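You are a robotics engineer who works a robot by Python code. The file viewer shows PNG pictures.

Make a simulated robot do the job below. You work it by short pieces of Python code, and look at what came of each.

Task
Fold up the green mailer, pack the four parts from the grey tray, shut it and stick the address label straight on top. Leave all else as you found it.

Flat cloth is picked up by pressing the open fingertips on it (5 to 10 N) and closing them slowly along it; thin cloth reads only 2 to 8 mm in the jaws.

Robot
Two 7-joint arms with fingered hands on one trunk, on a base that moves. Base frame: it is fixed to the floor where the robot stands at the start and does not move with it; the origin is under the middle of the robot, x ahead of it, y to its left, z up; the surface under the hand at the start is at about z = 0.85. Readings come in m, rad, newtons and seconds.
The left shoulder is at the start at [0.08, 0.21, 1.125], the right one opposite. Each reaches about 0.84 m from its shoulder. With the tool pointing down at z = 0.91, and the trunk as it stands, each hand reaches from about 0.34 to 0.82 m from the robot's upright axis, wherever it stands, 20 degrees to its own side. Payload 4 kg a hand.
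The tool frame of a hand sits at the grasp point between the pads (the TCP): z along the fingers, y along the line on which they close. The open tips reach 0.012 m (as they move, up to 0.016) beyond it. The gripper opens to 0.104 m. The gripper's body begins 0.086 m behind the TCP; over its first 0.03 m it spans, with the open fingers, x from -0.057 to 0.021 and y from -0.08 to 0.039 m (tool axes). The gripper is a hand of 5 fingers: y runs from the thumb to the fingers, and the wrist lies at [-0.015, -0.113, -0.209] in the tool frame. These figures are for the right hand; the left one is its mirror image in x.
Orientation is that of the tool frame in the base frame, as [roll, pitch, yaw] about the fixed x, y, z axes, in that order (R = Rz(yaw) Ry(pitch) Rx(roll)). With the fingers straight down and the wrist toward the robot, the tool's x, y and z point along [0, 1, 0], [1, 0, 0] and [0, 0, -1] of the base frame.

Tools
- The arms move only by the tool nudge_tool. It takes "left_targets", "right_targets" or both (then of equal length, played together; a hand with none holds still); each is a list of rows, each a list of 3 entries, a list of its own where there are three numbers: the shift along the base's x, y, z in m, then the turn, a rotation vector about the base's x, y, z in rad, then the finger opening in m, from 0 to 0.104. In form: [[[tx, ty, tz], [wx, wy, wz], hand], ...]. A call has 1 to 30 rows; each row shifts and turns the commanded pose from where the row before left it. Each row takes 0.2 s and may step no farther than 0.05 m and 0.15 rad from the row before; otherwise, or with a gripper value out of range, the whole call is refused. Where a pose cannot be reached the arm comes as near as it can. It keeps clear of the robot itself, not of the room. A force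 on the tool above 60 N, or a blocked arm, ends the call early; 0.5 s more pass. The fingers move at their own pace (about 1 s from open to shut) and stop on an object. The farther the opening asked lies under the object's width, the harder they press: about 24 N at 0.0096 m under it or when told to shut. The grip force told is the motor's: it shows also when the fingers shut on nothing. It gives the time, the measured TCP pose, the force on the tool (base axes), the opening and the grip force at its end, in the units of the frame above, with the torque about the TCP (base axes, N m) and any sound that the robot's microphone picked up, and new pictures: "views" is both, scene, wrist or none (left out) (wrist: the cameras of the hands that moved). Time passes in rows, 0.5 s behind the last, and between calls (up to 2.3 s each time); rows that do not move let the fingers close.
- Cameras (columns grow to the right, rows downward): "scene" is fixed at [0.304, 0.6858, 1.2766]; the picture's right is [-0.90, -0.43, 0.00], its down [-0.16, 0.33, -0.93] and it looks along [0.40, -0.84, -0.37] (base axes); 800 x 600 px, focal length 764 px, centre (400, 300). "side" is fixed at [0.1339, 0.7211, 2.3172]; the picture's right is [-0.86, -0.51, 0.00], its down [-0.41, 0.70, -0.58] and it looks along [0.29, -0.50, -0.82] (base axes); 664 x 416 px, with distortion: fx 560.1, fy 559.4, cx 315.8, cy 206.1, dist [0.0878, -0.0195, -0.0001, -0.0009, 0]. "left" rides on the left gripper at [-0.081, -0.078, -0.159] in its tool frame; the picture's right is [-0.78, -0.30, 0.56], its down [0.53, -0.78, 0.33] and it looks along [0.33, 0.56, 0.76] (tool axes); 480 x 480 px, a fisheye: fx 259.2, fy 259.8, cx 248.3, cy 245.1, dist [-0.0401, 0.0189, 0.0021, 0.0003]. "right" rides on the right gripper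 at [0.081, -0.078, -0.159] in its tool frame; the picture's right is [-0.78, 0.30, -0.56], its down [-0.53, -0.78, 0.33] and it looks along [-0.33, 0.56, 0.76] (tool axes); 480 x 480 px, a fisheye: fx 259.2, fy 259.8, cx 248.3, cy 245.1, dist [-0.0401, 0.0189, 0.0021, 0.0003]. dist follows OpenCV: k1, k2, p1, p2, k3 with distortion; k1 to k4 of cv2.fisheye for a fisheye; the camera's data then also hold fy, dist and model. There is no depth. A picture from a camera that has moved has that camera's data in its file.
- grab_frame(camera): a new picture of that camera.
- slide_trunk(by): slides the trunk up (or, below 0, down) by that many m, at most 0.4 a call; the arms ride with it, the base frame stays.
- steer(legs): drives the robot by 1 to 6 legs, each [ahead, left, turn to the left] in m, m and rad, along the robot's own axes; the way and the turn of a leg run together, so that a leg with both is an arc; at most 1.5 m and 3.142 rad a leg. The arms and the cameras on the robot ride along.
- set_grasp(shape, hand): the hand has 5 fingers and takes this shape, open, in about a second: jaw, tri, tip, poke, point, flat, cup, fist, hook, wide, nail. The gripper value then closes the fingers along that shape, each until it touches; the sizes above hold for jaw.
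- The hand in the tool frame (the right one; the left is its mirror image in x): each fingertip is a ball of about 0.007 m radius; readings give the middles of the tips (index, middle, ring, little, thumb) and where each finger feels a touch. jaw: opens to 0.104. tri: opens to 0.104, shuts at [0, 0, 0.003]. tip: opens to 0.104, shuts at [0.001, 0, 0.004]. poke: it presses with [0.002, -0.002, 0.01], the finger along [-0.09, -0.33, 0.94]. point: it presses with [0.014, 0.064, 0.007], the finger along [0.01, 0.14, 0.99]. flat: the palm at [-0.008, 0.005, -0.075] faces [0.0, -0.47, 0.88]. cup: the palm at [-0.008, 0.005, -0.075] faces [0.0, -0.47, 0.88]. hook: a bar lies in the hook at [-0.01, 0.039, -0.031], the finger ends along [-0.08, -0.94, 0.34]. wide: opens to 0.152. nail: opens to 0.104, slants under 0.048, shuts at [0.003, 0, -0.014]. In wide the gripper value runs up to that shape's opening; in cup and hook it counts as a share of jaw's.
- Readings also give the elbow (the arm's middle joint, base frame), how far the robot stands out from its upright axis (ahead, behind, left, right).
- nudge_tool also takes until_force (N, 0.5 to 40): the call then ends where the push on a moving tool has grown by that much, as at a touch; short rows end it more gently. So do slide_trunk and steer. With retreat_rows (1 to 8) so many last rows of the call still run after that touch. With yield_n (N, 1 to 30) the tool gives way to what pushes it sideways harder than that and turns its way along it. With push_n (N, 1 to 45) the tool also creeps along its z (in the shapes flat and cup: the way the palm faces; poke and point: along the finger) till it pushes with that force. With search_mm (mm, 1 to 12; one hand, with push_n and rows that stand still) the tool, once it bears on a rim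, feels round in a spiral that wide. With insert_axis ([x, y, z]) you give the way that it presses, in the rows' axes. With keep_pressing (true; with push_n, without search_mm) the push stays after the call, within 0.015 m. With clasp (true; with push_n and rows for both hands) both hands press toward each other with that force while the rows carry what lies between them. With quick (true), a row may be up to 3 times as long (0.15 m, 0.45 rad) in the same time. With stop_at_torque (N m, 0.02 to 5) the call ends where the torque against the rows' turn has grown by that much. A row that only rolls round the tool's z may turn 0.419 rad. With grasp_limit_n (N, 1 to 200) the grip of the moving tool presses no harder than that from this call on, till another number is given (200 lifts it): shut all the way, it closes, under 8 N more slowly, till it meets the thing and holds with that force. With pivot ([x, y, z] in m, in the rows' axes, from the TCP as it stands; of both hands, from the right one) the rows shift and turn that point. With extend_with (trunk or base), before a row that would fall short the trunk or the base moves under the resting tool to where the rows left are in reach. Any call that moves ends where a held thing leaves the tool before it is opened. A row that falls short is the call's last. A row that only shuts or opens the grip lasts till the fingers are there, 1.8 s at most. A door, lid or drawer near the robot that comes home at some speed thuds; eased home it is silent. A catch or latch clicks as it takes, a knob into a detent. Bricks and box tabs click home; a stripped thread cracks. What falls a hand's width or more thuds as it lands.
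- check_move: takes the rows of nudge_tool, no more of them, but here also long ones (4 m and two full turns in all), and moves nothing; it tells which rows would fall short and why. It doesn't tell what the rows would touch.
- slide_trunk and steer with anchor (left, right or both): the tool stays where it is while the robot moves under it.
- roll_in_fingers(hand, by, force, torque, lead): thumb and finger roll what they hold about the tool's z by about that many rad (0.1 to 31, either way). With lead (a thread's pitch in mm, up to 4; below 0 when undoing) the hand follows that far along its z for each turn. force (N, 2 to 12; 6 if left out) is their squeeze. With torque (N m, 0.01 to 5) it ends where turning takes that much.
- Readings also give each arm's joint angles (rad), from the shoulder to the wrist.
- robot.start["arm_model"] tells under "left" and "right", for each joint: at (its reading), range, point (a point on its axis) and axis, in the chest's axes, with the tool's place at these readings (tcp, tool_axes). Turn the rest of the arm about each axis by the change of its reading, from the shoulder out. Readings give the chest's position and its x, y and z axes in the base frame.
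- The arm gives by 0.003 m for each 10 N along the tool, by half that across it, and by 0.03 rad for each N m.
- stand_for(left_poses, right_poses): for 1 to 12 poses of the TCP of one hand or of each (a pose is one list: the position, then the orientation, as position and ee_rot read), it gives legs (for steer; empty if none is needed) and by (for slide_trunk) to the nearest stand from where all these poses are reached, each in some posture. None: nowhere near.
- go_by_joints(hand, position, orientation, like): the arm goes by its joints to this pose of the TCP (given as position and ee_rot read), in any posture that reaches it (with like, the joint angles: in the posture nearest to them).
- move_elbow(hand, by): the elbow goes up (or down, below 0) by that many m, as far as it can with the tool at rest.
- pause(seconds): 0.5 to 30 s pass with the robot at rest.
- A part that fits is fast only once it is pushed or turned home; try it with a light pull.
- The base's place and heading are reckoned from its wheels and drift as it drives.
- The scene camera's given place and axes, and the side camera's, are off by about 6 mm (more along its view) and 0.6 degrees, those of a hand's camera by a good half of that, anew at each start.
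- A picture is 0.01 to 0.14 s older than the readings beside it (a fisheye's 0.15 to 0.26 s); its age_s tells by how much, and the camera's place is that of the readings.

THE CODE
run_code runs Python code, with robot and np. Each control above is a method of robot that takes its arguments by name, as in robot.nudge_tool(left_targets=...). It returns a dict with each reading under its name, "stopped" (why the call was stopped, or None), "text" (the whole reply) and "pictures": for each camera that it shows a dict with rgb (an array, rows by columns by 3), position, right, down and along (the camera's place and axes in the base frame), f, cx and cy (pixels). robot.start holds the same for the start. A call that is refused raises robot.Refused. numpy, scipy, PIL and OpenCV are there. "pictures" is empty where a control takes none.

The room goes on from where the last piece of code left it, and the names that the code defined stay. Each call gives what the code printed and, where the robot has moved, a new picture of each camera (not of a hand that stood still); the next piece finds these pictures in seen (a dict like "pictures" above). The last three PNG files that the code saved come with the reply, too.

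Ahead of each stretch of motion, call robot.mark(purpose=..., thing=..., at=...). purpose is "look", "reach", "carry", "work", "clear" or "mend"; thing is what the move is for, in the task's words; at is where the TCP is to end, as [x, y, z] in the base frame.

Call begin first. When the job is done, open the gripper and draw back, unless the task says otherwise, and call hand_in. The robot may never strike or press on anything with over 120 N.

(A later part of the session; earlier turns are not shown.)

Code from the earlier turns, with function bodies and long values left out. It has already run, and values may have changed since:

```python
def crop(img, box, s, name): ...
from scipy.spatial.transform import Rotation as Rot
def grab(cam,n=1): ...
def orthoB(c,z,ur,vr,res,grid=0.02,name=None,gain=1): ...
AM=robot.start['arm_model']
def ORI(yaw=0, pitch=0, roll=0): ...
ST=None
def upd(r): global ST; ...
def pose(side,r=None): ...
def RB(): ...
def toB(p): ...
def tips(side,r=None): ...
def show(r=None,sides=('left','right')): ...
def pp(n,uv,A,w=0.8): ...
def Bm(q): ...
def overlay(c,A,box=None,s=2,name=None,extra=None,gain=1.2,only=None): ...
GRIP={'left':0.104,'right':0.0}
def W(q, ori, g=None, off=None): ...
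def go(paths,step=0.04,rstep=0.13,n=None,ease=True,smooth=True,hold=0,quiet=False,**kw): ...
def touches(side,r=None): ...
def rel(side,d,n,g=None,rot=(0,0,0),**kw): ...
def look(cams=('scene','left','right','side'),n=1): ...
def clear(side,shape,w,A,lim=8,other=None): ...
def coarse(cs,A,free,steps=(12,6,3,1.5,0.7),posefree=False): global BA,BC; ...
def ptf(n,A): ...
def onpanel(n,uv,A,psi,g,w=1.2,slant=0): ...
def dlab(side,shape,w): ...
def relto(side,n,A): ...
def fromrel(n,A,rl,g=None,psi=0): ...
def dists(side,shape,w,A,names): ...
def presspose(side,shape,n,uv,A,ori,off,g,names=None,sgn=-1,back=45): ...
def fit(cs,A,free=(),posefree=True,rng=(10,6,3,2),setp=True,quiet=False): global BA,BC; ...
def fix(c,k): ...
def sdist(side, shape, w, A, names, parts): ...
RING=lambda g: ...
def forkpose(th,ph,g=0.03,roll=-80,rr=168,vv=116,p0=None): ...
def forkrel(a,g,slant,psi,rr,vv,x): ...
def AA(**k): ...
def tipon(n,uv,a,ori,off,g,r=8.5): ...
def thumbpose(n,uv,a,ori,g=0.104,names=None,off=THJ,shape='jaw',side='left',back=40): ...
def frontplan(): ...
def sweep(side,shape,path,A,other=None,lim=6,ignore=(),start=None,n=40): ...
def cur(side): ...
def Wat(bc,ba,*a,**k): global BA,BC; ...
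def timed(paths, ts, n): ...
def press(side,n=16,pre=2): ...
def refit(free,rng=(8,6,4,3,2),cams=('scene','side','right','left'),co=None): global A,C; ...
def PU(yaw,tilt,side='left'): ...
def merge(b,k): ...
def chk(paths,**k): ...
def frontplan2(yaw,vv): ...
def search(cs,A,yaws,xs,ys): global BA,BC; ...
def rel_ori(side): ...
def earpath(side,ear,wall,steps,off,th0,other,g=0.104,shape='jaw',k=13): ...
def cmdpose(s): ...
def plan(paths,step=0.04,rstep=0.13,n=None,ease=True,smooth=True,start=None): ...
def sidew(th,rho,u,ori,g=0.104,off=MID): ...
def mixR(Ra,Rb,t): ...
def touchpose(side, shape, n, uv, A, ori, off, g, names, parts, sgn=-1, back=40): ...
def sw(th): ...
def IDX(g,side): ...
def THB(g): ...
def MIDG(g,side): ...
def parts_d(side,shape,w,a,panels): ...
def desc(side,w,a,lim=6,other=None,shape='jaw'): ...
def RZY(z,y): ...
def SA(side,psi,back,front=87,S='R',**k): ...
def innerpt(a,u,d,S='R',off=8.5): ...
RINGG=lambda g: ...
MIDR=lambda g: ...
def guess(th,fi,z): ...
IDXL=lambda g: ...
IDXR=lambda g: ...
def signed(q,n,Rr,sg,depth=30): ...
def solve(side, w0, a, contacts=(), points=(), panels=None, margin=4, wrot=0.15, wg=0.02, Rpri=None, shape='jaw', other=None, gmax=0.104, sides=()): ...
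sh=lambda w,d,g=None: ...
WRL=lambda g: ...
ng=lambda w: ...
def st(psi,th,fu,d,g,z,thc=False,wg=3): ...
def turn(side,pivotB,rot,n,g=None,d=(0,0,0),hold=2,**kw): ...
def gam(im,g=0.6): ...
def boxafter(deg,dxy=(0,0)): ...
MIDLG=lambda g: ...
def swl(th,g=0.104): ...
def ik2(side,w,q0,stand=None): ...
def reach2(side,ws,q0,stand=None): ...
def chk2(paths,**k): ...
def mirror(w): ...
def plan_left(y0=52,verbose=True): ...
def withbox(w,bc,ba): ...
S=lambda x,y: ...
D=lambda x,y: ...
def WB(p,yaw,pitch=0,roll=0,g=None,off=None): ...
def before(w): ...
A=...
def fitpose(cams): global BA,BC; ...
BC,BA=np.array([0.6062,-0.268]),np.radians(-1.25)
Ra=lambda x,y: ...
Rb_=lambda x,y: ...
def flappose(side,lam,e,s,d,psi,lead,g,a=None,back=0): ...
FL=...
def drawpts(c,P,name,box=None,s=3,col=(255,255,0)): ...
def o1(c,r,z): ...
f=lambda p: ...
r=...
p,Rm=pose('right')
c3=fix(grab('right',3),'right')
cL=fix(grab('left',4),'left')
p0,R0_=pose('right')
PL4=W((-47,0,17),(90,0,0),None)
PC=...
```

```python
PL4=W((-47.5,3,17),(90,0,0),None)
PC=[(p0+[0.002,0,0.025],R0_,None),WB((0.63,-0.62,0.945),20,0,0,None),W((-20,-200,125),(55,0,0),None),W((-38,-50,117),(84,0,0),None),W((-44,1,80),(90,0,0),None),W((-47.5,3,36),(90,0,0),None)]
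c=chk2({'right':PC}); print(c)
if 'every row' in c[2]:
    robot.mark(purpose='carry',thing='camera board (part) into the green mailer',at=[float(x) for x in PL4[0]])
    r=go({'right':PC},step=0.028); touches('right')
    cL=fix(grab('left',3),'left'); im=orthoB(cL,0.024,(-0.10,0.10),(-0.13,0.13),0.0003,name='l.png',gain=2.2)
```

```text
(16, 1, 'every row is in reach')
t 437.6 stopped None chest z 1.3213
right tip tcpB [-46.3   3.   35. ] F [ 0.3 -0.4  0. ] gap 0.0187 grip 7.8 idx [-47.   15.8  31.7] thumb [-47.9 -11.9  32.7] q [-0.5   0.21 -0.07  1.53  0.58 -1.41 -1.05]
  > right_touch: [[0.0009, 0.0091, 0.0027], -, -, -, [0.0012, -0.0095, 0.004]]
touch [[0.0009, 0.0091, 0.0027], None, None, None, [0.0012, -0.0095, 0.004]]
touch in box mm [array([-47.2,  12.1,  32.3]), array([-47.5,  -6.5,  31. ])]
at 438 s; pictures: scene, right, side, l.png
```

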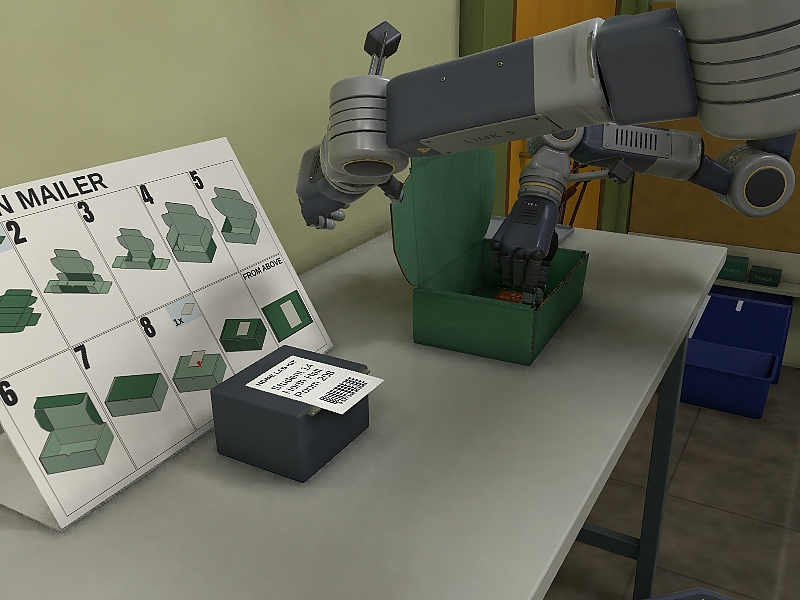

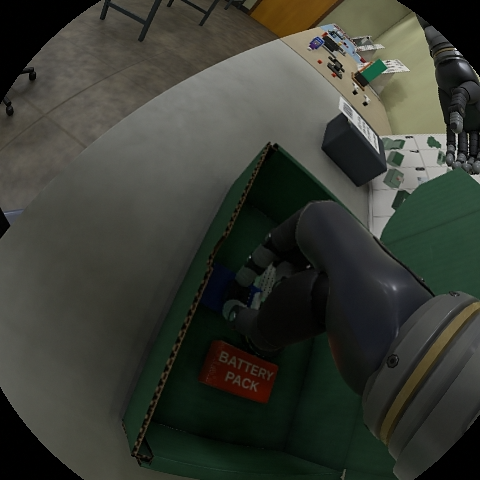

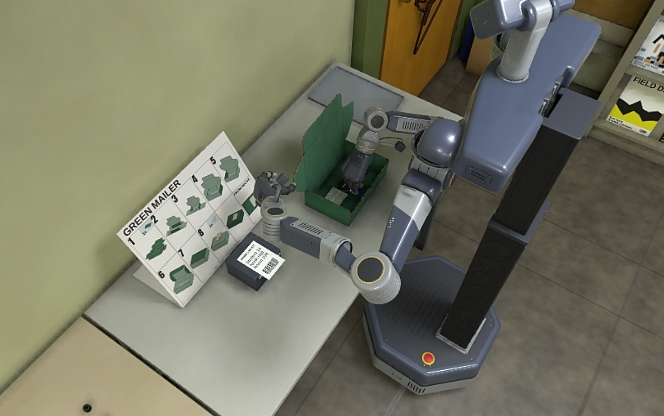

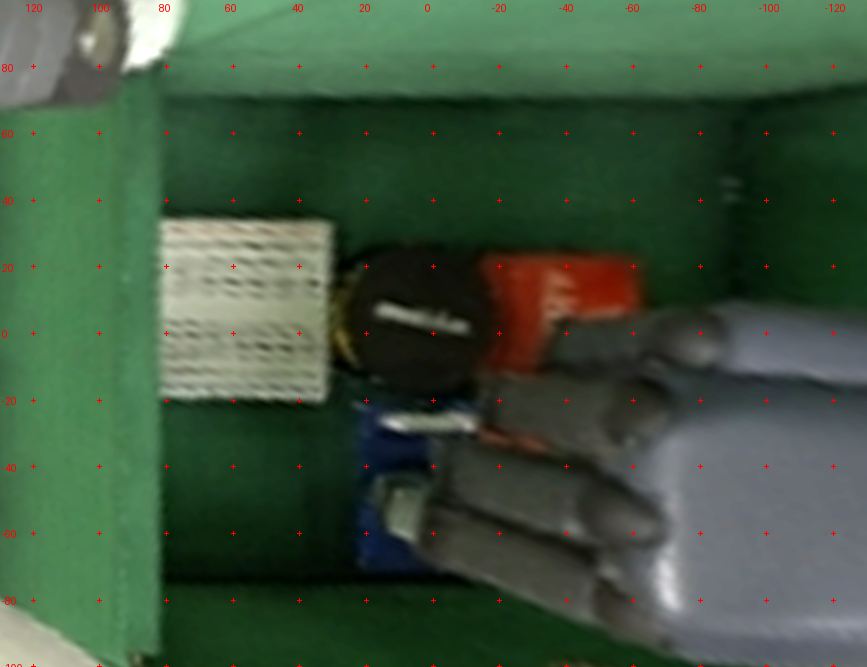

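```python
r=rel('right',(-1,0,-12),3)
r=rel('right',(0,0,-8),3,until_force=2.0)
def tuckpt(lam,phi,d,w=0.8,v=0):
    a=AA(lid=lam-(A['back']-90),tuck=phi); return pp('tuck',[(309+d,v)],a,w)[0],a
q,a=tuckpt(-4.5,0,55); print(q)
TH=W(q+np.array([-np.cos(np.radians(75)),0,np.sin(np.radians(75))])*38,(0,15,0),0.05,np.array([-0.003,0,0.003]))
PT=[W((-46,3,40),(90,0,0),0.03),W((-40,0,100),(86,0,0),0.034),W((-25,-5,200),(55,5,0),0.04),W((20,-3,305),(20,10,0),0.045),TH]
sweep('right','tip',PT,A,other=('left','jaw',cur('left')),lim=30,ignore=('floor','table'))
reach2('right',PT,ST['right_joint angles']); print(chk2({'right':PT}))
```

```text
t 438.5 stopped None chest z 1.3213
right tip tcpB [-46.4   3.5  25.2] F [ 0.2 -0.7 -0.4] gap 0.0187 grip 7.8 idx [-47.1  16.3  21.9] thumb [-48.  -11.4  22.9] q [-0.5   0.2  -0.07  1.51  0.58 -1.38 -1.07]
  > right_touch: [[0.001, 0.0092, 0.0036], -, -, -, [0.0008, -0.0087, 0.0041]]
touch [[0.001, 0.0092, 0.0036], None, None, None, [0.0008, -0.0087, 0.0041]]
touch in box mm [array([-47.4,  12.7,  21.6]), array([-47.2,  -5.2,  21.1])]
t 439.9 stopped stopped in row 3 (right hand): the force on the tool changed by as much as was asked; the commanded pose now lies on the row's line, as far along as the tool got chest z 1.3213
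right tip tcpB [-45.6   3.7  17.4] F [0.8 0.9 1.8] gap 0.0188 grip 7.7 idx [-46.3  16.5  14.1] thumb [-47.2 -11.2  15.1] q [-0.5   0.19 -0.07  1.49  0.58 -1.36 -1.08]
  > right_touch: [[0.0004, 0.0086, 0.0031], -, -, -, [0.0018, -0.0091, 0.0029]]
touch [[0.0004, 0.0086, 0.0031], None, None, None, [0.0018, -0.0091, 0.0029]]
touch in box mm [array([-46. ,  12.3,  14.3]), array([-47.4,  -5.4,  14.5])]
[ 94.1675   0.     285.1412]
sweep right [('tuck:idx1', (17.0, 0.9)), ('front:th0', (18.0, 0.03)), ('front:idx1', (19.0, 0.03)), ('front:idx0', (21.0, 0.03)), ('front:th1', (22.0, 0.03)), ('front:th2', (25.0, 0.03)), ('front:palm', (26.0, 0.03))]
   e0.000 [-0.4  0.2 -0.2  1.5  0.6 -1.4 -1. ] elbow [ 0.32 -0.52  1.02]
   e0.000 [-0.2  0.3 -0.4  1.7  0.6 -1.5 -0.8] elbow [ 0.34 -0.53  1.03]
   e0.000 [-0.1  0.4 -0.6  2.   0.4 -1.6 -0.1] elbow [ 0.37 -0.54  1.04]
   e0.000 [-0.3  0.7 -0.6  2.   0.  -1.9  0.5] elbow [ 0.46 -0.49  1.09]
   e0.000 [-1.   0.8  0.1  1.7 -0.7 -1.7  0.4] elbow [ 0.4  -0.38  1.09]
(16, 1, 'every row is in reach')
at 440 s; pictures: scene, right, side
```

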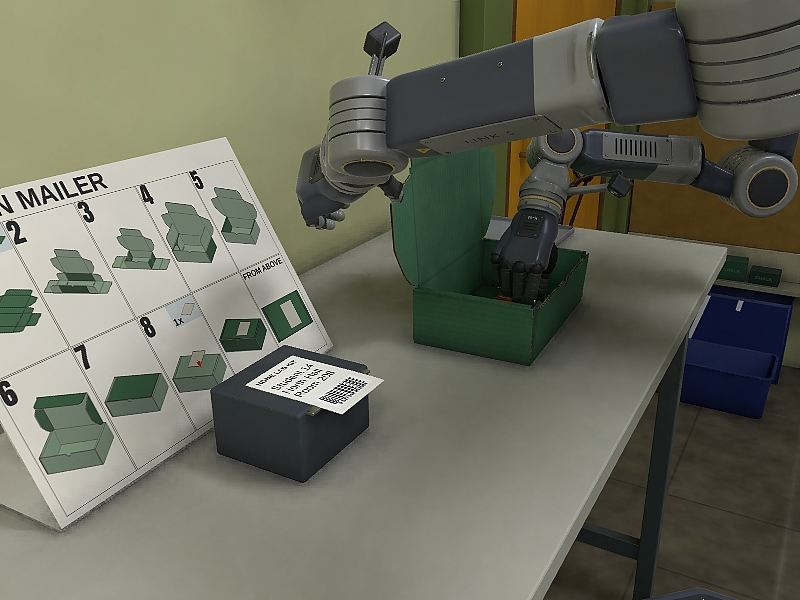

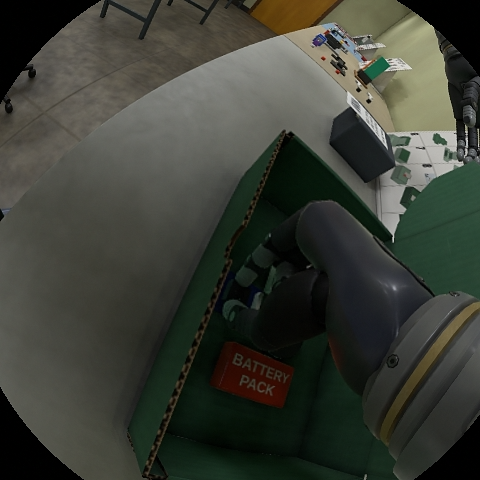

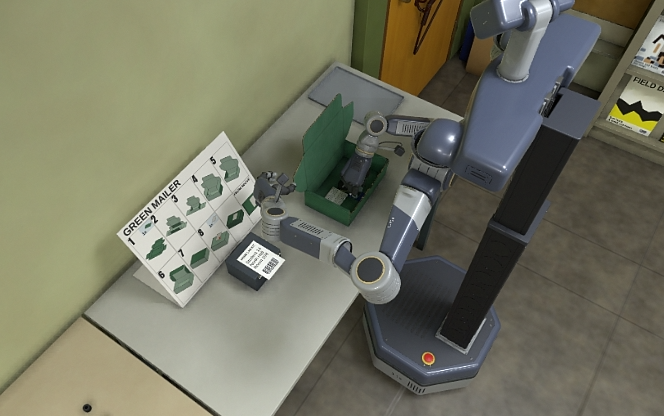

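```python
OT=np.array([-0.003,0,0.0035])
def tuckpinch(lam,phi,a_,d=55,g=0.0,back=0):
    q,a=tuckpt(lam,phi,d); Rm=ORI(0,90-a_,0); return W(q-Rm[:,2]*back,Rm,g,OT),a
def tuckpush(lam,phi,a_,d=52,g=0.02,gap=0):
    q,a=tuckpt(lam,phi,d,-6.5-gap); return W(q,ORI(0,90-a_,0),g,np.array([-0.003,g/2+0.0072,0.004])),a
TS=[tuckpinch(-4.5,0,68,g=0.04,back=36),tuckpinch(-4.5,0,68,g=0.03),tuckpinch(0,15,50),tuckpinch(4,35,28),tuckpinch(6,55,14),tuckpush(6,75,10),tuckpush(6,95,8),tuckpush(6,110,8)]
for w,a in TS: print(np.round(toB(w[0])*1e3),clear('right','jaw',w,a,12,other=('left','jaw',cur('left'))))
reach2('right',PT[:-1]+[w for w,a in TS],ST['right_joint angles'])
print(AM['right']['range'])
print(len(FL)); 
for f_ in FL[:12]: print(f_ if not isinstance(f_[0],(tuple,np.ndarray)) else type(f_[0]))
```

```text
[ 79.   3. 322.] 
[ 93.   3. 288.] tuck:lit1 9; tuck:idx1 10; tuck:ring1 10; tuck:mid1 11; tuck:th2 11;
[ 61.   3. 287.] tuck:lit1 -4; tuck:ring1 -3; tuck:th2 -2; tuck:mid1 -2; tuck:idx1 -2;
[ 29.   3. 275.] tuck:lit1 -4; tuck:ring1 -2; tuck:th2 -2; tuck:mid1 -2; tuck:idx1 -2;
[ 10.   3. 257.] tuck:lit1 -2; tuck:th2 -2; tuck:ring1 -1; tuck:mid1 -1; tuck:idx1 -1;
[  4.   3. 229.] tuck:mid1 -1; tuck:idx1 -1; tuck:ring1 -0; tuck:lit1 1;
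[  3.   3. 211.] tuck:mid1 -1; tuck:idx1 -1; tuck:ring1 1; tuck:lit1 6;
[  5.   3. 197.] tuck:mid1 -1; tuck:idx1 -1; tuck:ring1 2; tuck:lit1 10; tuck:th2 12;
   e0.000 [-0.4  0.2 -0.2  1.5  0.6 -1.4 -1. ] elbow [ 0.32 -0.52  1.02]
   e0.000 [-0.2  0.3 -0.4  1.7  0.6 -1.5 -0.8] elbow [ 0.34 -0.53  1.03]
   e0.000 [-0.1  0.4 -0.6  2.   0.4 -1.6 -0.1] elbow [ 0.37 -0.54  1.04]
   e0.000 [-0.3  0.7 -0.6  2.   0.  -1.9  0.5] elbow [ 0.46 -0.49  1.09]
   e0.000 [-0.9  0.7  0.   1.8 -0.7 -1.6  0.5] elbow [ 0.39 -0.4   1.07]
   e0.000 [-1.1  0.6  0.2  1.8 -0.8 -1.5  0.5] elbow [ 0.36 -0.4   1.06]
   e0.000 [-1.   0.3 -0.1  1.9 -1.  -1.3  0.8] elbow [ 0.32 -0.47  1.03]
   e0.000 [-0.9  0.1 -0.4  1.8 -1.6 -1.2  1.3] elbow [ 0.28 -0.53  1.02]
   e0.000 [-0.8 -0.  -0.5  1.6 -2.  -1.2  1.7] elbow [ 0.27 -0.55  1.02]
   e0.000 [-0.7 -0.  -0.5  1.5 -2.1 -1.3  1.9] elbow [ 0.27 -0.55  1.02]
   e0.000 [-0.7  0.  -0.6  1.4 -2.2 -1.4  2. ] elbow [ 0.27 -0.55  1.02]
   e0.000 [-0.6  0.  -0.6  1.3 -2.2 -1.4  2. ] elbow [ 0.27 -0.55  1.02]
[[-1.8675, 1.8675], [-1.15192, 2.16421], [-2.56563, 2.56563], [0.03491, 2.56563], [-2.86234, 2.86234], [-2.00713, 2.00713], [-3.00197, 3.00197]]
8
(-4, 0, 112, 48, 32, 0)
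(-2, 15, 112, 48, 36, 6)
(3, 38, 112, 48, 44, 0)
(10, 62, 112, 48, 53, -8)
(18, 86, 112, 48, 62, -16)
(27, 96, 112, 48, 68, -22)
(35, 96, 112, 48, 72, -22)
(43, 94, 112, 48, 76, -22)
at 440 s; pictures: none, as the robot has not moved
```

```python
robot.mark(purpose='clear',thing='camera board',at=[float(x) for x in PT[1][0]])
r=upd(robot.nudge_tool(right_targets=[[[0,0,0.0008],[0,0,0],0.03]])); GRIP['right']=0.03; show(r,['right'])
H0=TS[0][0]
PT=[W((-45,3,40),(90,0,0),0.03),W((-40,0,100),(86,0,0),0.034),W((-25,-5,200),(55,7,0),0.045),W((18,-2,305),(20,16,0),0.06),(H0[0]+[0,0,0.004],H0[1],0.07)]
sweep('right','tip',PT,A,other=('left','jaw',cur('left')),lim=30,ignore=('floor','table'))
print(clear('right','jaw',(PT[-1][0],PT[-1][1],0.104),A,25))
robot.mark(purpose='reach',thing='tuck flap of the mailer lid',at=[float(x) for x in TS[1][0][0]])
r=go({'right':PT},step=0.038); touches('right')
r=upd(robot.set_grasp(shape='jaw',hand='right')); GRIP['right']=0.104; show(r,['right'])
```

```text
t 441.2 stopped None chest z 1.3213
right tip tcpB [-46.7   2.8  17.8] F [ 0.5 -0.3  0.4] gap 0.0292 grip 0.1 idx [-46.9  25.1  13.7] thumb [-46.7 -20.5  15.1] q [-0.5   0.19 -0.07  1.49  0.58 -1.36 -1.08]
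sweep right [('front:th0', (18.0, 0.03)), ('front:idx1', (19.0, 0.03)), ('front:idx0', (21.0, 0.03)), ('front:th1', (21.0, 0.03)), ('tuck:idx1', (22.0, 0.9)), ('front:th2', (24.0, 0.03)), ('front:palm', (26.0, 0.03))]

t 445.4 stopped None chest z 1.3213
right tip tcpB [ 79.3   3.1 325.5] F [-0.1  0.4  0. ] gap 0.0687 grip 0.2 idx [119.2   3.4 337.5] thumb [ 40.5   3.6 307. ] q [-0.77  0.69 -0.21  1.81 -0.64 -1.71  0.56]
touch None
touch in box mm []
t 446.4 stopped None chest z 1.3213
right jaw tcpB [ 79.5   4.  326.5] F [ 0.  -0.5  0.6] gap 0.0961 grip 0.2 idx [134.4  10.7 346.2] thumb [ 25.7   3.7 301.4] q [-0.77  0.69 -0.21  1.81 -0.64 -1.71  0.56]
at 447 s; pictures: scene, right, side
```

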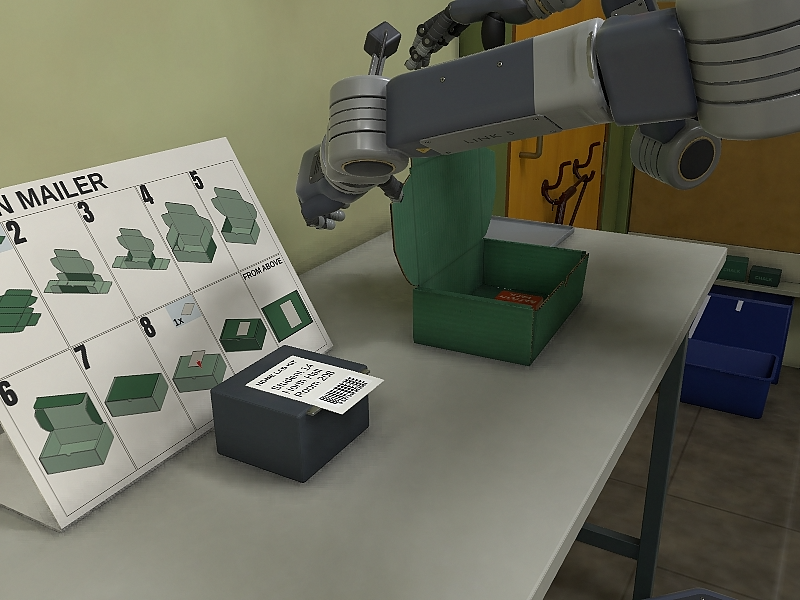

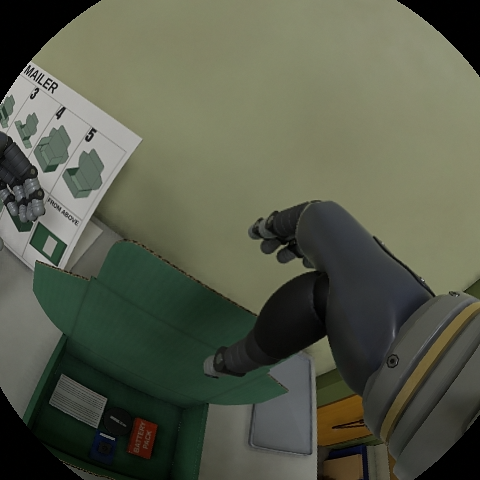

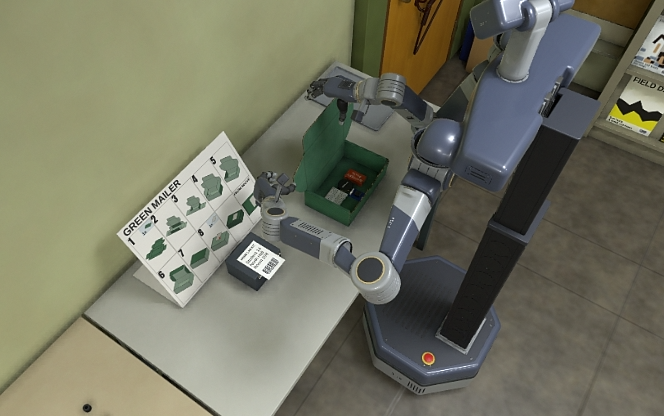

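```python
C=look(n=3)
overlay(C['right'],A,(0,200,330,480),3,'r.png',gain=1.8)
overlay(C['left'],A,(220,190,480,460),3.5,'l.png',gain=1.5)
overlay(C['scene'],A,(370,130,620,380),3.5,'s.png',gain=1.5)
```

```text
at 447 s; pictures: r.png, l.png, s.png
```

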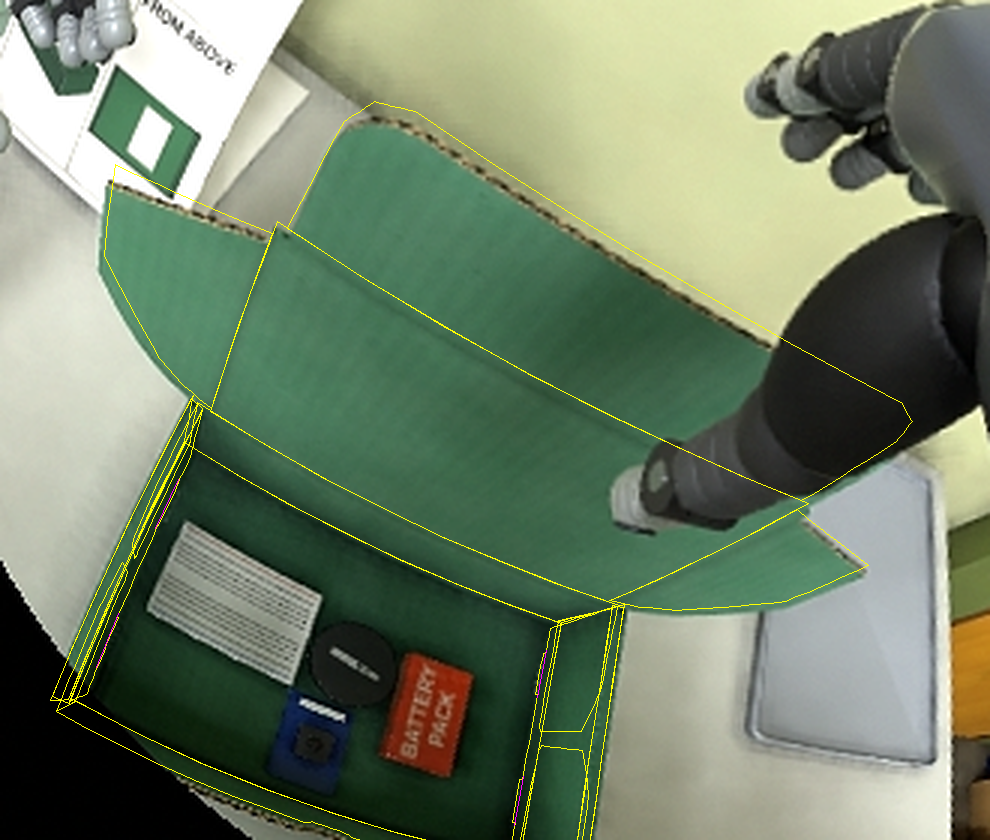

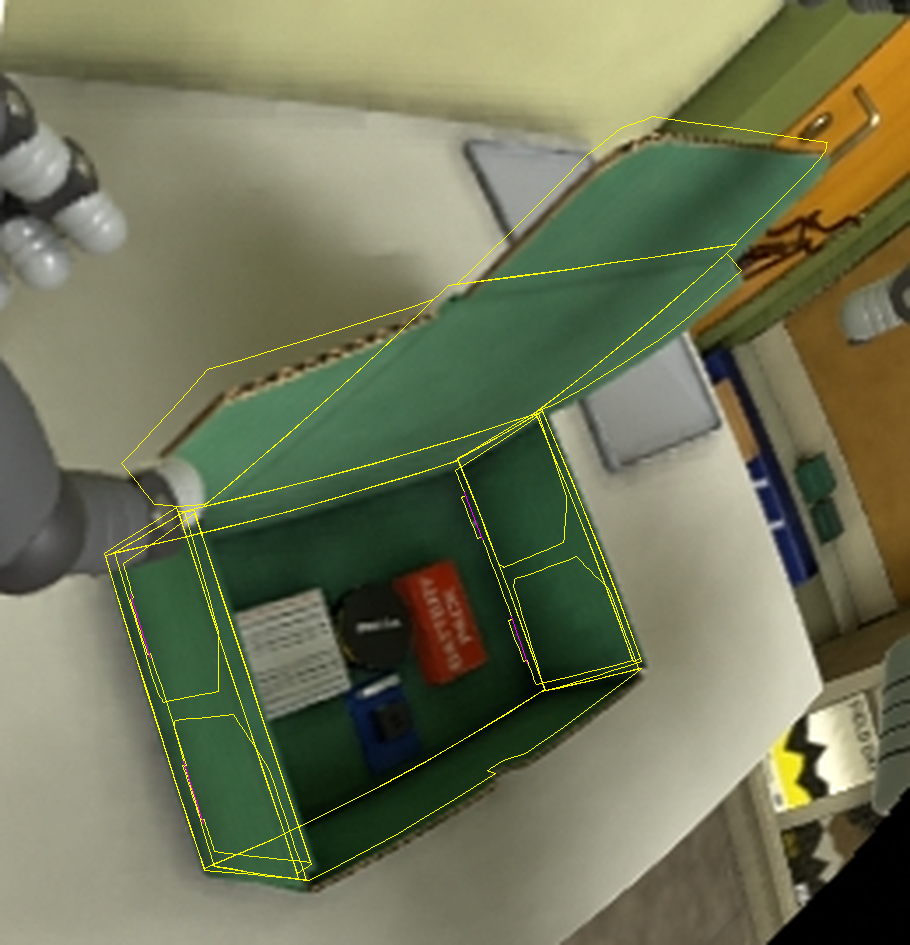

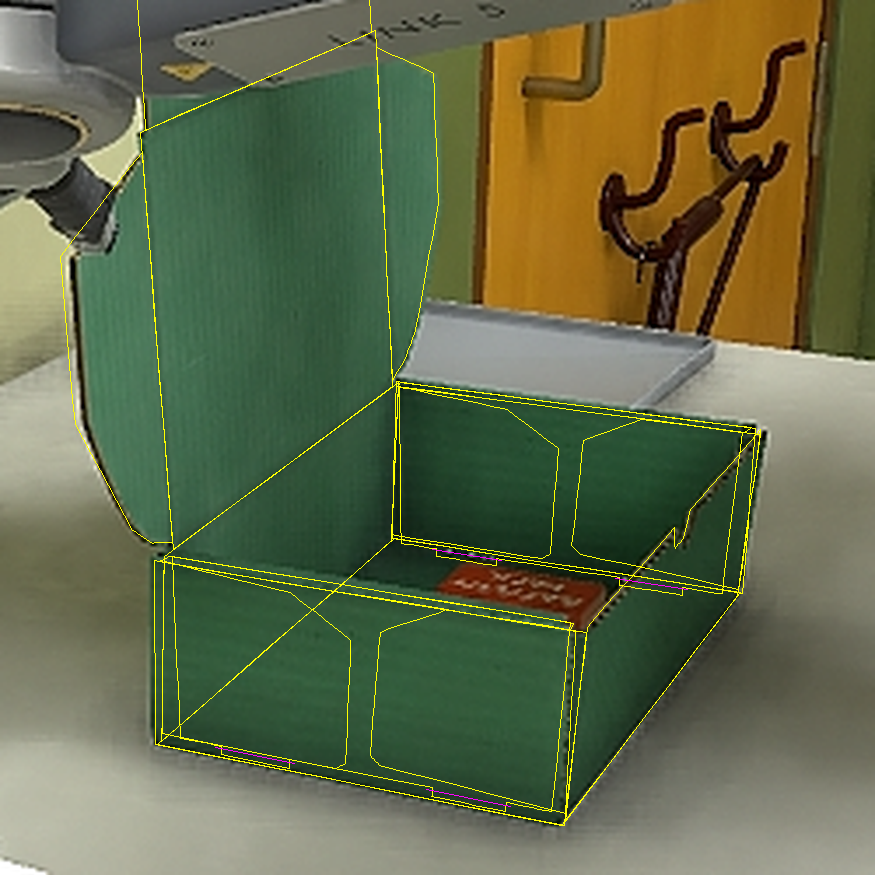

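```python
b0=(BC.copy(),BA)
for cams in (('scene','side','right','left'),('right','left'),('right',),('left',)):
    BC,BA=b0[0].copy(),b0[1]
    a=fit([C[k] for k in cams],A,['back','lid','front','dustL','dustR','tuck'],rng=(8,6,4,3,2))
    print('   tuck pinch pt',np.round(Bm(pp('tuck',[(364,0)],a)[0]),4),'dustL',np.round(Bm(pp('dustL',[(266,162)],a)[0]),4),'dustR',np.round(Bm(pp('dustR',[(266,-162)],a)[0]),4))
BC,BA=b0[0].copy(),b0[1]
A=fit([C[k] for k in ('scene','side','right','left')],A,['back','lid','front','dustL','dustR','tuck'],rng=(8,6,4,3,2))
overlay(C['right'],A,(0,200,330,480),3,'r.png',gain=1.8)
overlay(C['left'],A,(220,190,480,460),3.5,'l.png',gain=1.5)
```

```text
fit n 955 med 0.58 centre [ 0.6062 -0.268 ] yaw -1.47 {'back': 92.4, 'lid': -6.0, 'front': 84.8, 'dustL': 2.5, 'dustR': -1.8, 'tuck': 1.8}
   tuck pinch pt [ 0.6936 -0.2702  1.1354] dustL [ 0.6911 -0.1081  1.0376] dustR [ 0.6865 -0.4321  1.0374]
fit n 426 med 0.55 centre [ 0.5942 -0.268 ] yaw -1.65 {'back': 83.0, 'lid': 3.7, 'front': 93.9, 'dustL': 5.6, 'dustR': -1.4, 'tuck': 1.0}
   tuck pinch pt [ 0.6935 -0.2709  1.1349] dustL [ 0.6886 -0.1089  1.0373] dustR [ 0.6854 -0.4327  1.037 ]
fit n 160 med 0.47 centre [ 0.5807 -0.2675] yaw -1.82 {'back': 71.3, 'lid': 15.0, 'front': 87.0, 'dustL': 5.6, 'dustR': -0.7, 'tuck': 0.1}
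   tuck pinch pt [ 0.6969 -0.2712  1.1314] dustL [ 0.6911 -0.1092  1.0339] dustR [ 0.6863 -0.4329  1.0336]
fit n 244 med 0.45 centre [ 0.5985 -0.268 ] yaw -1.02 {'back': 89.4, 'lid': -4.7, 'front': 90.6, 'dustL': 4.7, 'dustR': -1.0, 'tuck': 4.0}
   tuck pinch pt [ 0.6935 -0.2697  1.1351] dustL [ 0.6871 -0.1077  1.0377] dustR [ 0.6863 -0.4316  1.0373]
fit n 955 med 0.58 centre [ 0.6062 -0.268 ] yaw -1.47 {'back': 92.4, 'lid': -6.0, 'front': 84.8, 'dustL': 2.5, 'dustR': -1.8, 'tuck': 1.8}
at 447 s; pictures: r.png, l.png
```

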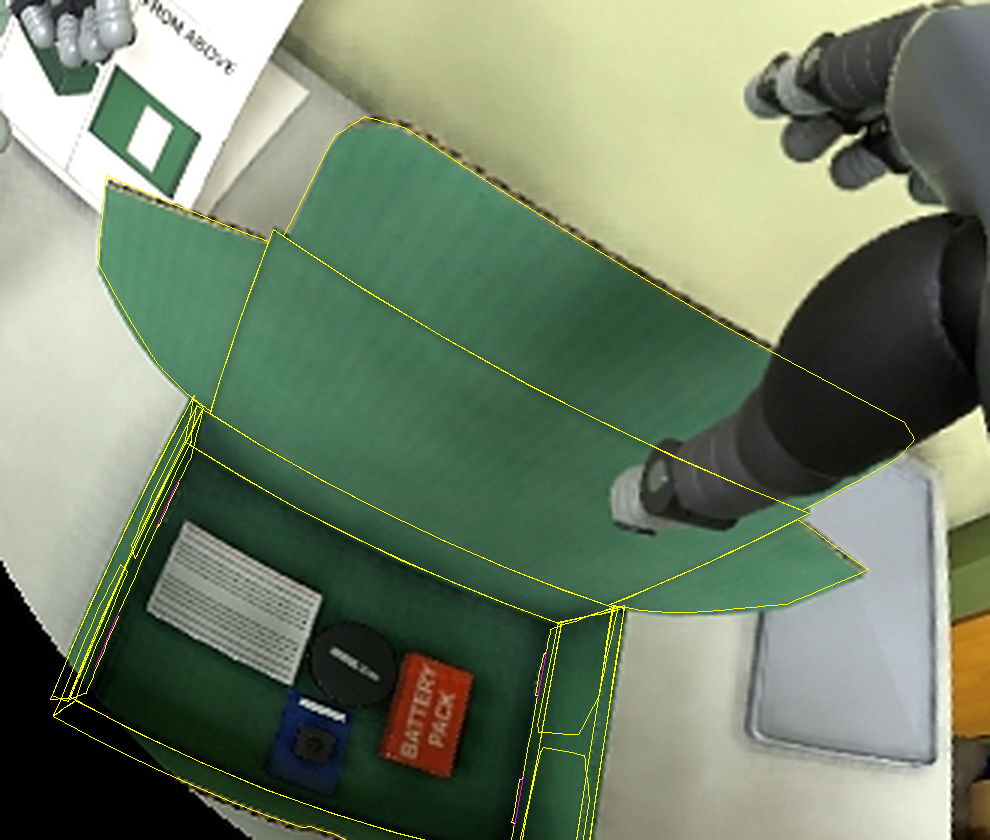

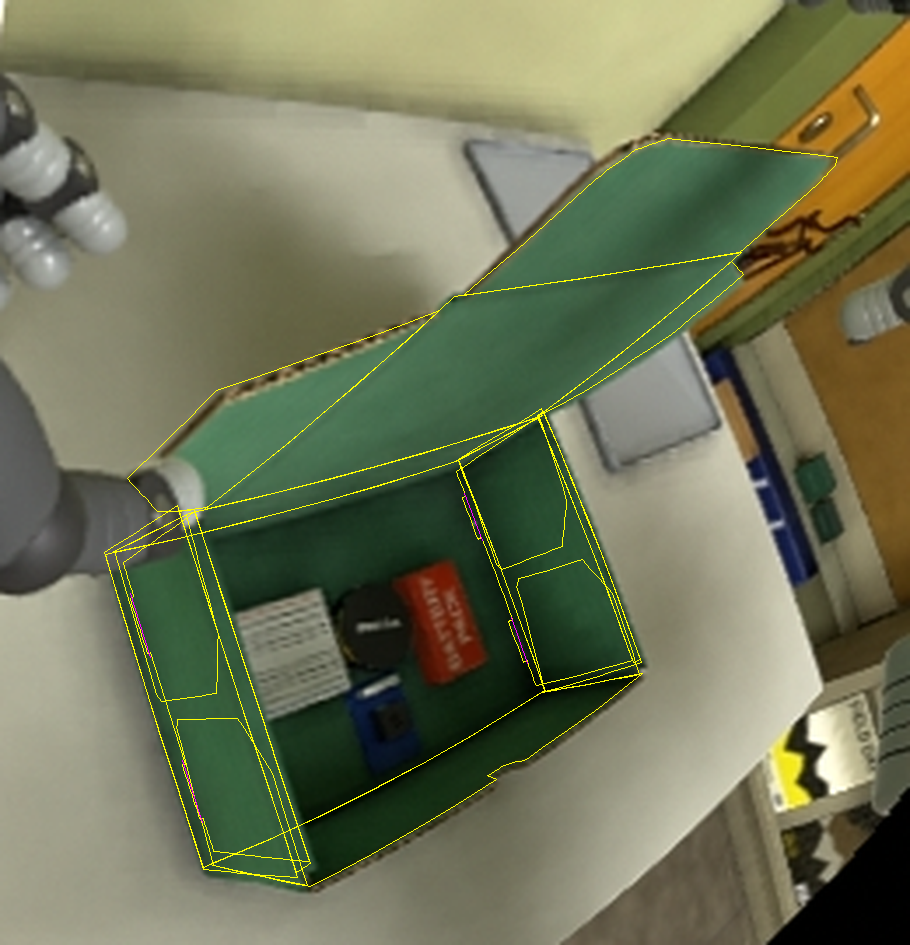

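```python
w1,a1=tuckpinch(-3.6,1.8,68,g=0.024)
wm=(w1[0]-w1[1][:,2]*0.016,w1[1],0.045)
r=go({'right':[wm,w1]},n=6,quiet=True); show(r,['right'])
r=upd(robot.nudge_tool(right_targets=[[[0,0,0],[0,0,0],0.0]]*2,grasp_limit_n=18)); GRIP['right']=0.0
show(r,['right']); touches('right')
def lidfit(free=('lid','tuck','dustL','dustR'),cams=('scene','side','right','left'),co=('lid','tuck'),**guess_):
    global A,C
    C=look(); cs=[C[k] for k in cams]; a=dict(A); a.update(guess_)
    if co: a=coarse(cs,a,list(co),steps=(6,3))
    A=fit(cs,a,list(free),rng=(6,4,3,2)); print('lambda',round(A['lid']+A['back']-90,1))
lidfit()
overlay(C['left'],A,(220,150,480,460),3,'l.png',gain=1.5)
```

```text
t 448.3 stopped None chest z 1.3213
right jaw tcpB [ 85.1   3.5 287.1] F [-0.3  0.3  0. ] gap 0.0298 grip 3.3 idx [105.    9.3 290.1] thumb [ 64.9   3.4 275.9] q [-0.75  0.59 -0.21  1.79 -0.63 -1.61  0.64]
t 450.5 stopped None chest z 1.3213
right jaw tcpB [ 85.1   3.5 286.9] F [ 0.4 -0.6  0.8] gap 0.0001 grip 18.0 idx [ 90.6   8.7 284.7] thumb [ 76.9   3.3 281.5] q [-0.75  0.59 -0.21  1.79 -0.63 -1.61  0.63]
  > left_mean force: [-0.04, -0.25, -0.21]
  > right_mean force: [0.02, -0.03, 0.24]
  > right_touch: [[0.0062, 0.0, 0.0018], [-0.0103, -0.0007, 0.0009], [-0.0281, -0.0005, -0.0023], -, [-0.0001, -0.0045, 0.0042]]
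touch [[0.0062, 0.0, 0.0018], [-0.0103, -0.0007, 0.0009], [-0.0281, -0.0005, -0.0023], None, [-0.0001, -0.0045, 0.0042]]
touch in box mm [array([ 85.8,   9.7, 285.2]), array([ 84.8,  -6.8, 285.8]), array([ 83.7, -24.6, 288.8]), array([ 82.5,   3.4, 281.3])]
coarse [ 0.6062 -0.268 ] -1.47 {'lid': -6.0, 'tuck': 4.8}
fit n 901 med 0.55 centre [ 0.6111 -0.2643] yaw -4.41 {'lid': -3.6, 'tuck': 4.2, 'dustL': 5.1, 'dustR': -0.2}
lambda -1.2
at 451 s; pictures: scene, right, side, l.png
```

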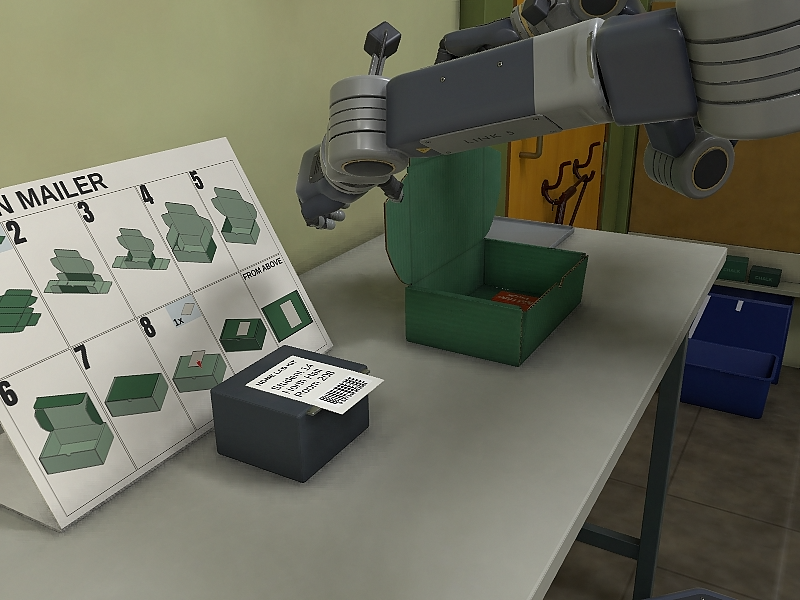

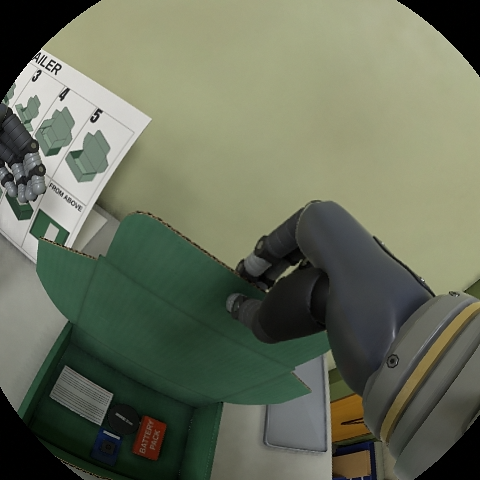

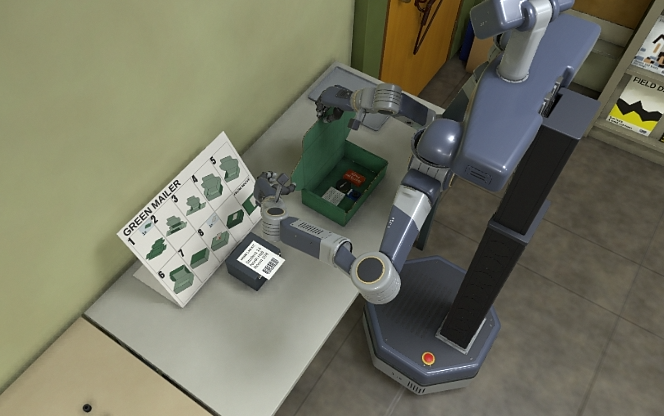

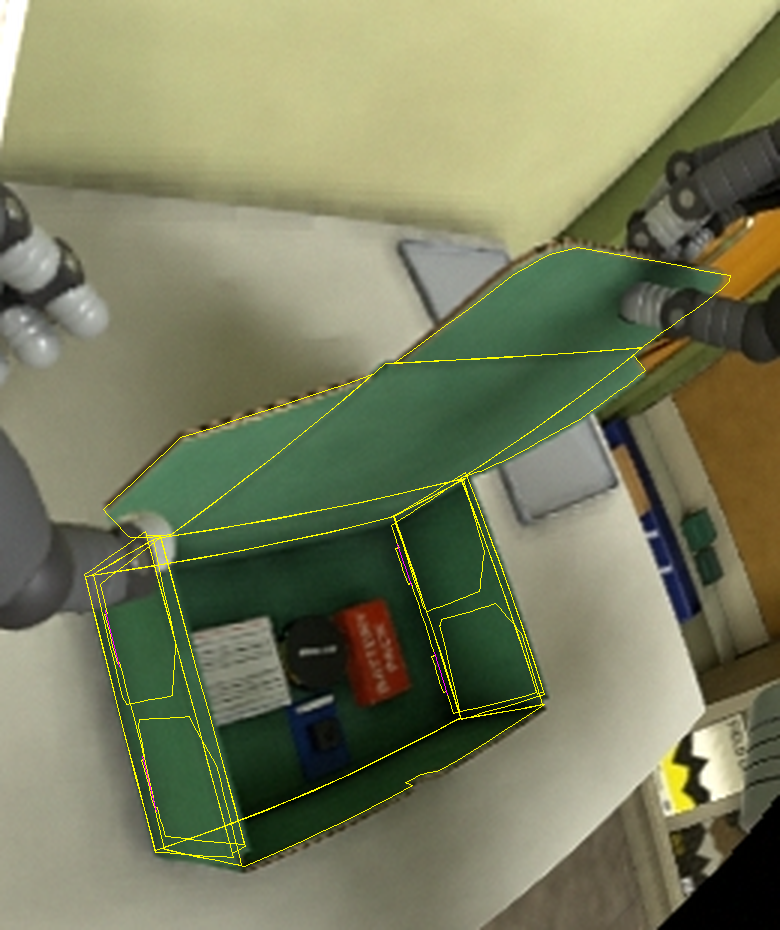

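```python
p,Rm=pose('right'); qp=toB(p+Rm@OT)*1e3; Rp,tp=ptf('tuck',A); loc=(qp-tp)@Rp; print(qp,loc)
D0=loc[0]-309; V0=qp[1]; RT0=Rm.copy()
def tp2(lam,phi,a_,d=None,g=0.0,w=0.8,off=None):
    q,a=tuckpt(lam,phi,D0 if d is None else d,w,V0); R_=Rot.from_rotvec(RB()@np.array([0,-np.radians(68-a_),0])).as_matrix()@RT0
    return (Bm(q)-R_@(OT if off is None else off),R_,g)
print(np.round(tp2(1,12,48)[1][:,2]@RB(),2))
robot.mark(purpose='work',thing='tuck flap of the mailer lid (fold it in)',at=[float(x) for x in tuckpush(6,108,8)[0][0]])
r=go({'right':[tp2(0.5,13,50,D0-0.7),tp2(2,26,36,D0-1)]},n=8,grasp_limit_n=26); touches('right')
lidfit(lid=-0.4,tuck=26)
overlay(C['left'],A,(220,150,480,460),3,'l.png',gain=1.5)
```

```text
[ 81.7317   0.8237 283.6402] [361.7331   0.8237  -4.5693]
[ 0.67  0.02 -0.75]
t 453.2 stopped None chest z 1.3213
right jaw tcpB [ 43.6   1.4 279.3] F [-0.   0.5 -0.3] gap 0.0 grip 24.2 idx [ 49.7   8.2 281.2] thumb [ 39.6   1.9 270.5] q [-0.77  0.18 -0.43  1.83 -1.32 -1.21  1.1 ]
  > right_touch: [[0.0074, 0.0014, -0.0006], [-0.0105, 0.0001, 0.001], [-0.0263, -0.0003, -0.0031], -, [0.0005, -0.0043, 0.0034]]
touch [[0.0074, 0.0014, -0.0006], [-0.0105, 0.0001, 0.001], [-0.0263, -0.0003, -0.0031], None, [0.0005, -0.0043, 0.0034]]
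touch in box mm [array([ 43.6,   8.9, 280.6]), array([ 44.9,  -9. , 279. ]), array([ 42.1, -24.9, 281.5]), array([ 43.7,   1.8, 273.8])]
coarse [ 0.6111 -0.2643] -4.41 {'lid': -0.4, 'tuck': 29.0}
fit n 743 med 0.69 centre [ 0.6406 -0.2668] yaw -7.58 {'lid': 11.5, 'tuck': 11.6, 'dustL': 8.1, 'dustR': -0.8}
lambda 13.9
at 453 s; pictures: scene, right, side, l.png
```

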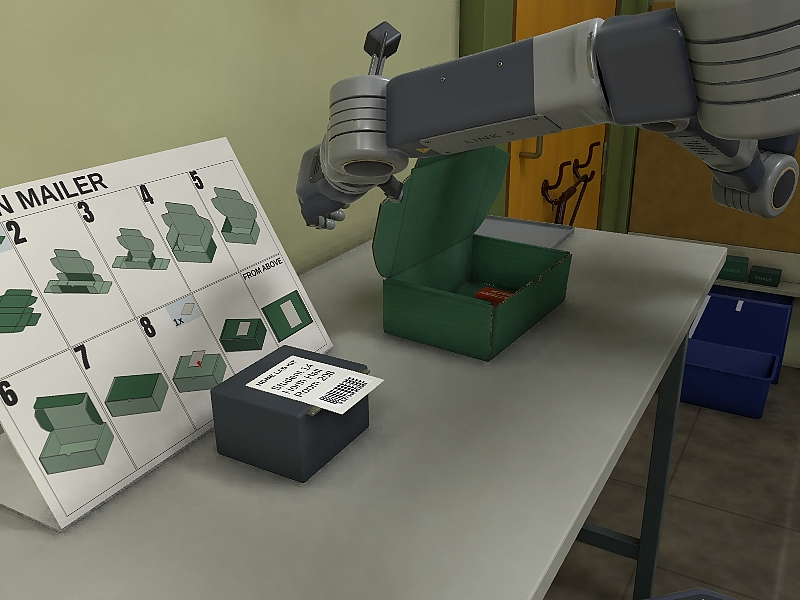

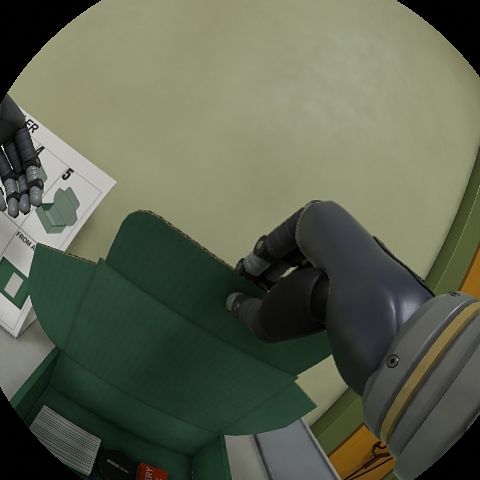

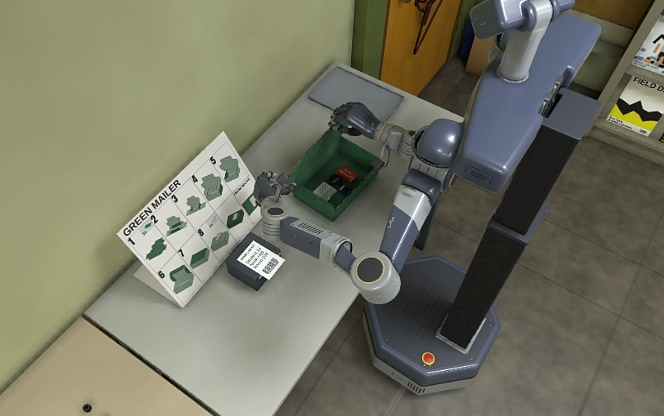

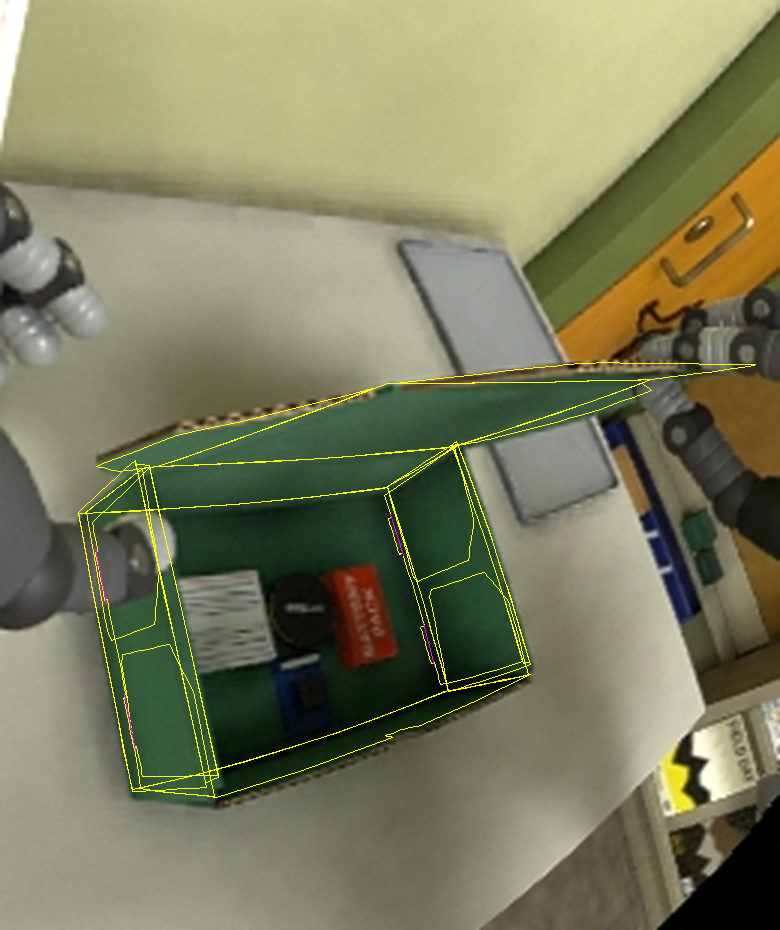

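```python
p,Rm=pose('right'); qp=toB(p+Rm@OT)*1e3; Rp,tp=ptf('tuck',A); loc=(qp-tp)@Rp; print(qp,loc)
D0=loc[0]-309; V0=qp[1]; WO=loc[2]
RT0=Rot.from_rotvec(RB()@np.array([0,np.radians(68-36),0])).as_matrix()@Rm
r=go({'right':[tp2(7,16,49,D0-1,w=WO),tp2(1,31,47,D0-1.5,w=WO)]},n=7); touches('right')
lidfit(lid=-1.4,tuck=31)
overlay(C['left'],A,(220,150,480,460),3,'l.png',gain=1.5)
```

```text
[ 16.879   -0.3342 277.2732] [364.4413  -0.3342  -1.6779]
t 455.1 stopped None chest z 1.3221
right jaw tcpB [ 42.7   3.5 282.7] F [-1.8 -0.7  4.9] gap 0.0 grip 23.0 idx [ 48.7  10.6 283.5] thumb [ 38.4   5.3 275.7] q [-0.74  0.33 -0.35  1.83 -1.01 -1.28  0.89]
  > right_touch: [[0.0068, 0.0012, 0.0012], [-0.0097, -0.0018, 0.0005], [-0.0255, 0.0004, -0.003], -, [-0.0002, -0.0042, 0.0042]]
touch [[0.0068, 0.0012, 0.0012], [-0.0097, -0.0018, 0.0005], [-0.0255, 0.0004, -0.003], None, [-0.0002, -0.0042, 0.0042]]
touch in box mm [array([ 43.7,  10.5, 282.6]), array([ 42.7,  -6.2, 281.1]), array([ 43.6, -22. , 285.3]), array([ 42.5,   3.3, 276.8])]
coarse [ 0.6406 -0.2668] -7.58 {'lid': 1.6, 'tuck': 19.0}
fit n 908 med 0.56 centre [ 0.6456 -0.2662] yaw -7.59 {'lid': 5.3, 'tuck': 11.1, 'dustL': 5.1, 'dustR': -1.2}
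lambda 7.7
at 455 s; pictures: scene, right, side, l.png
```

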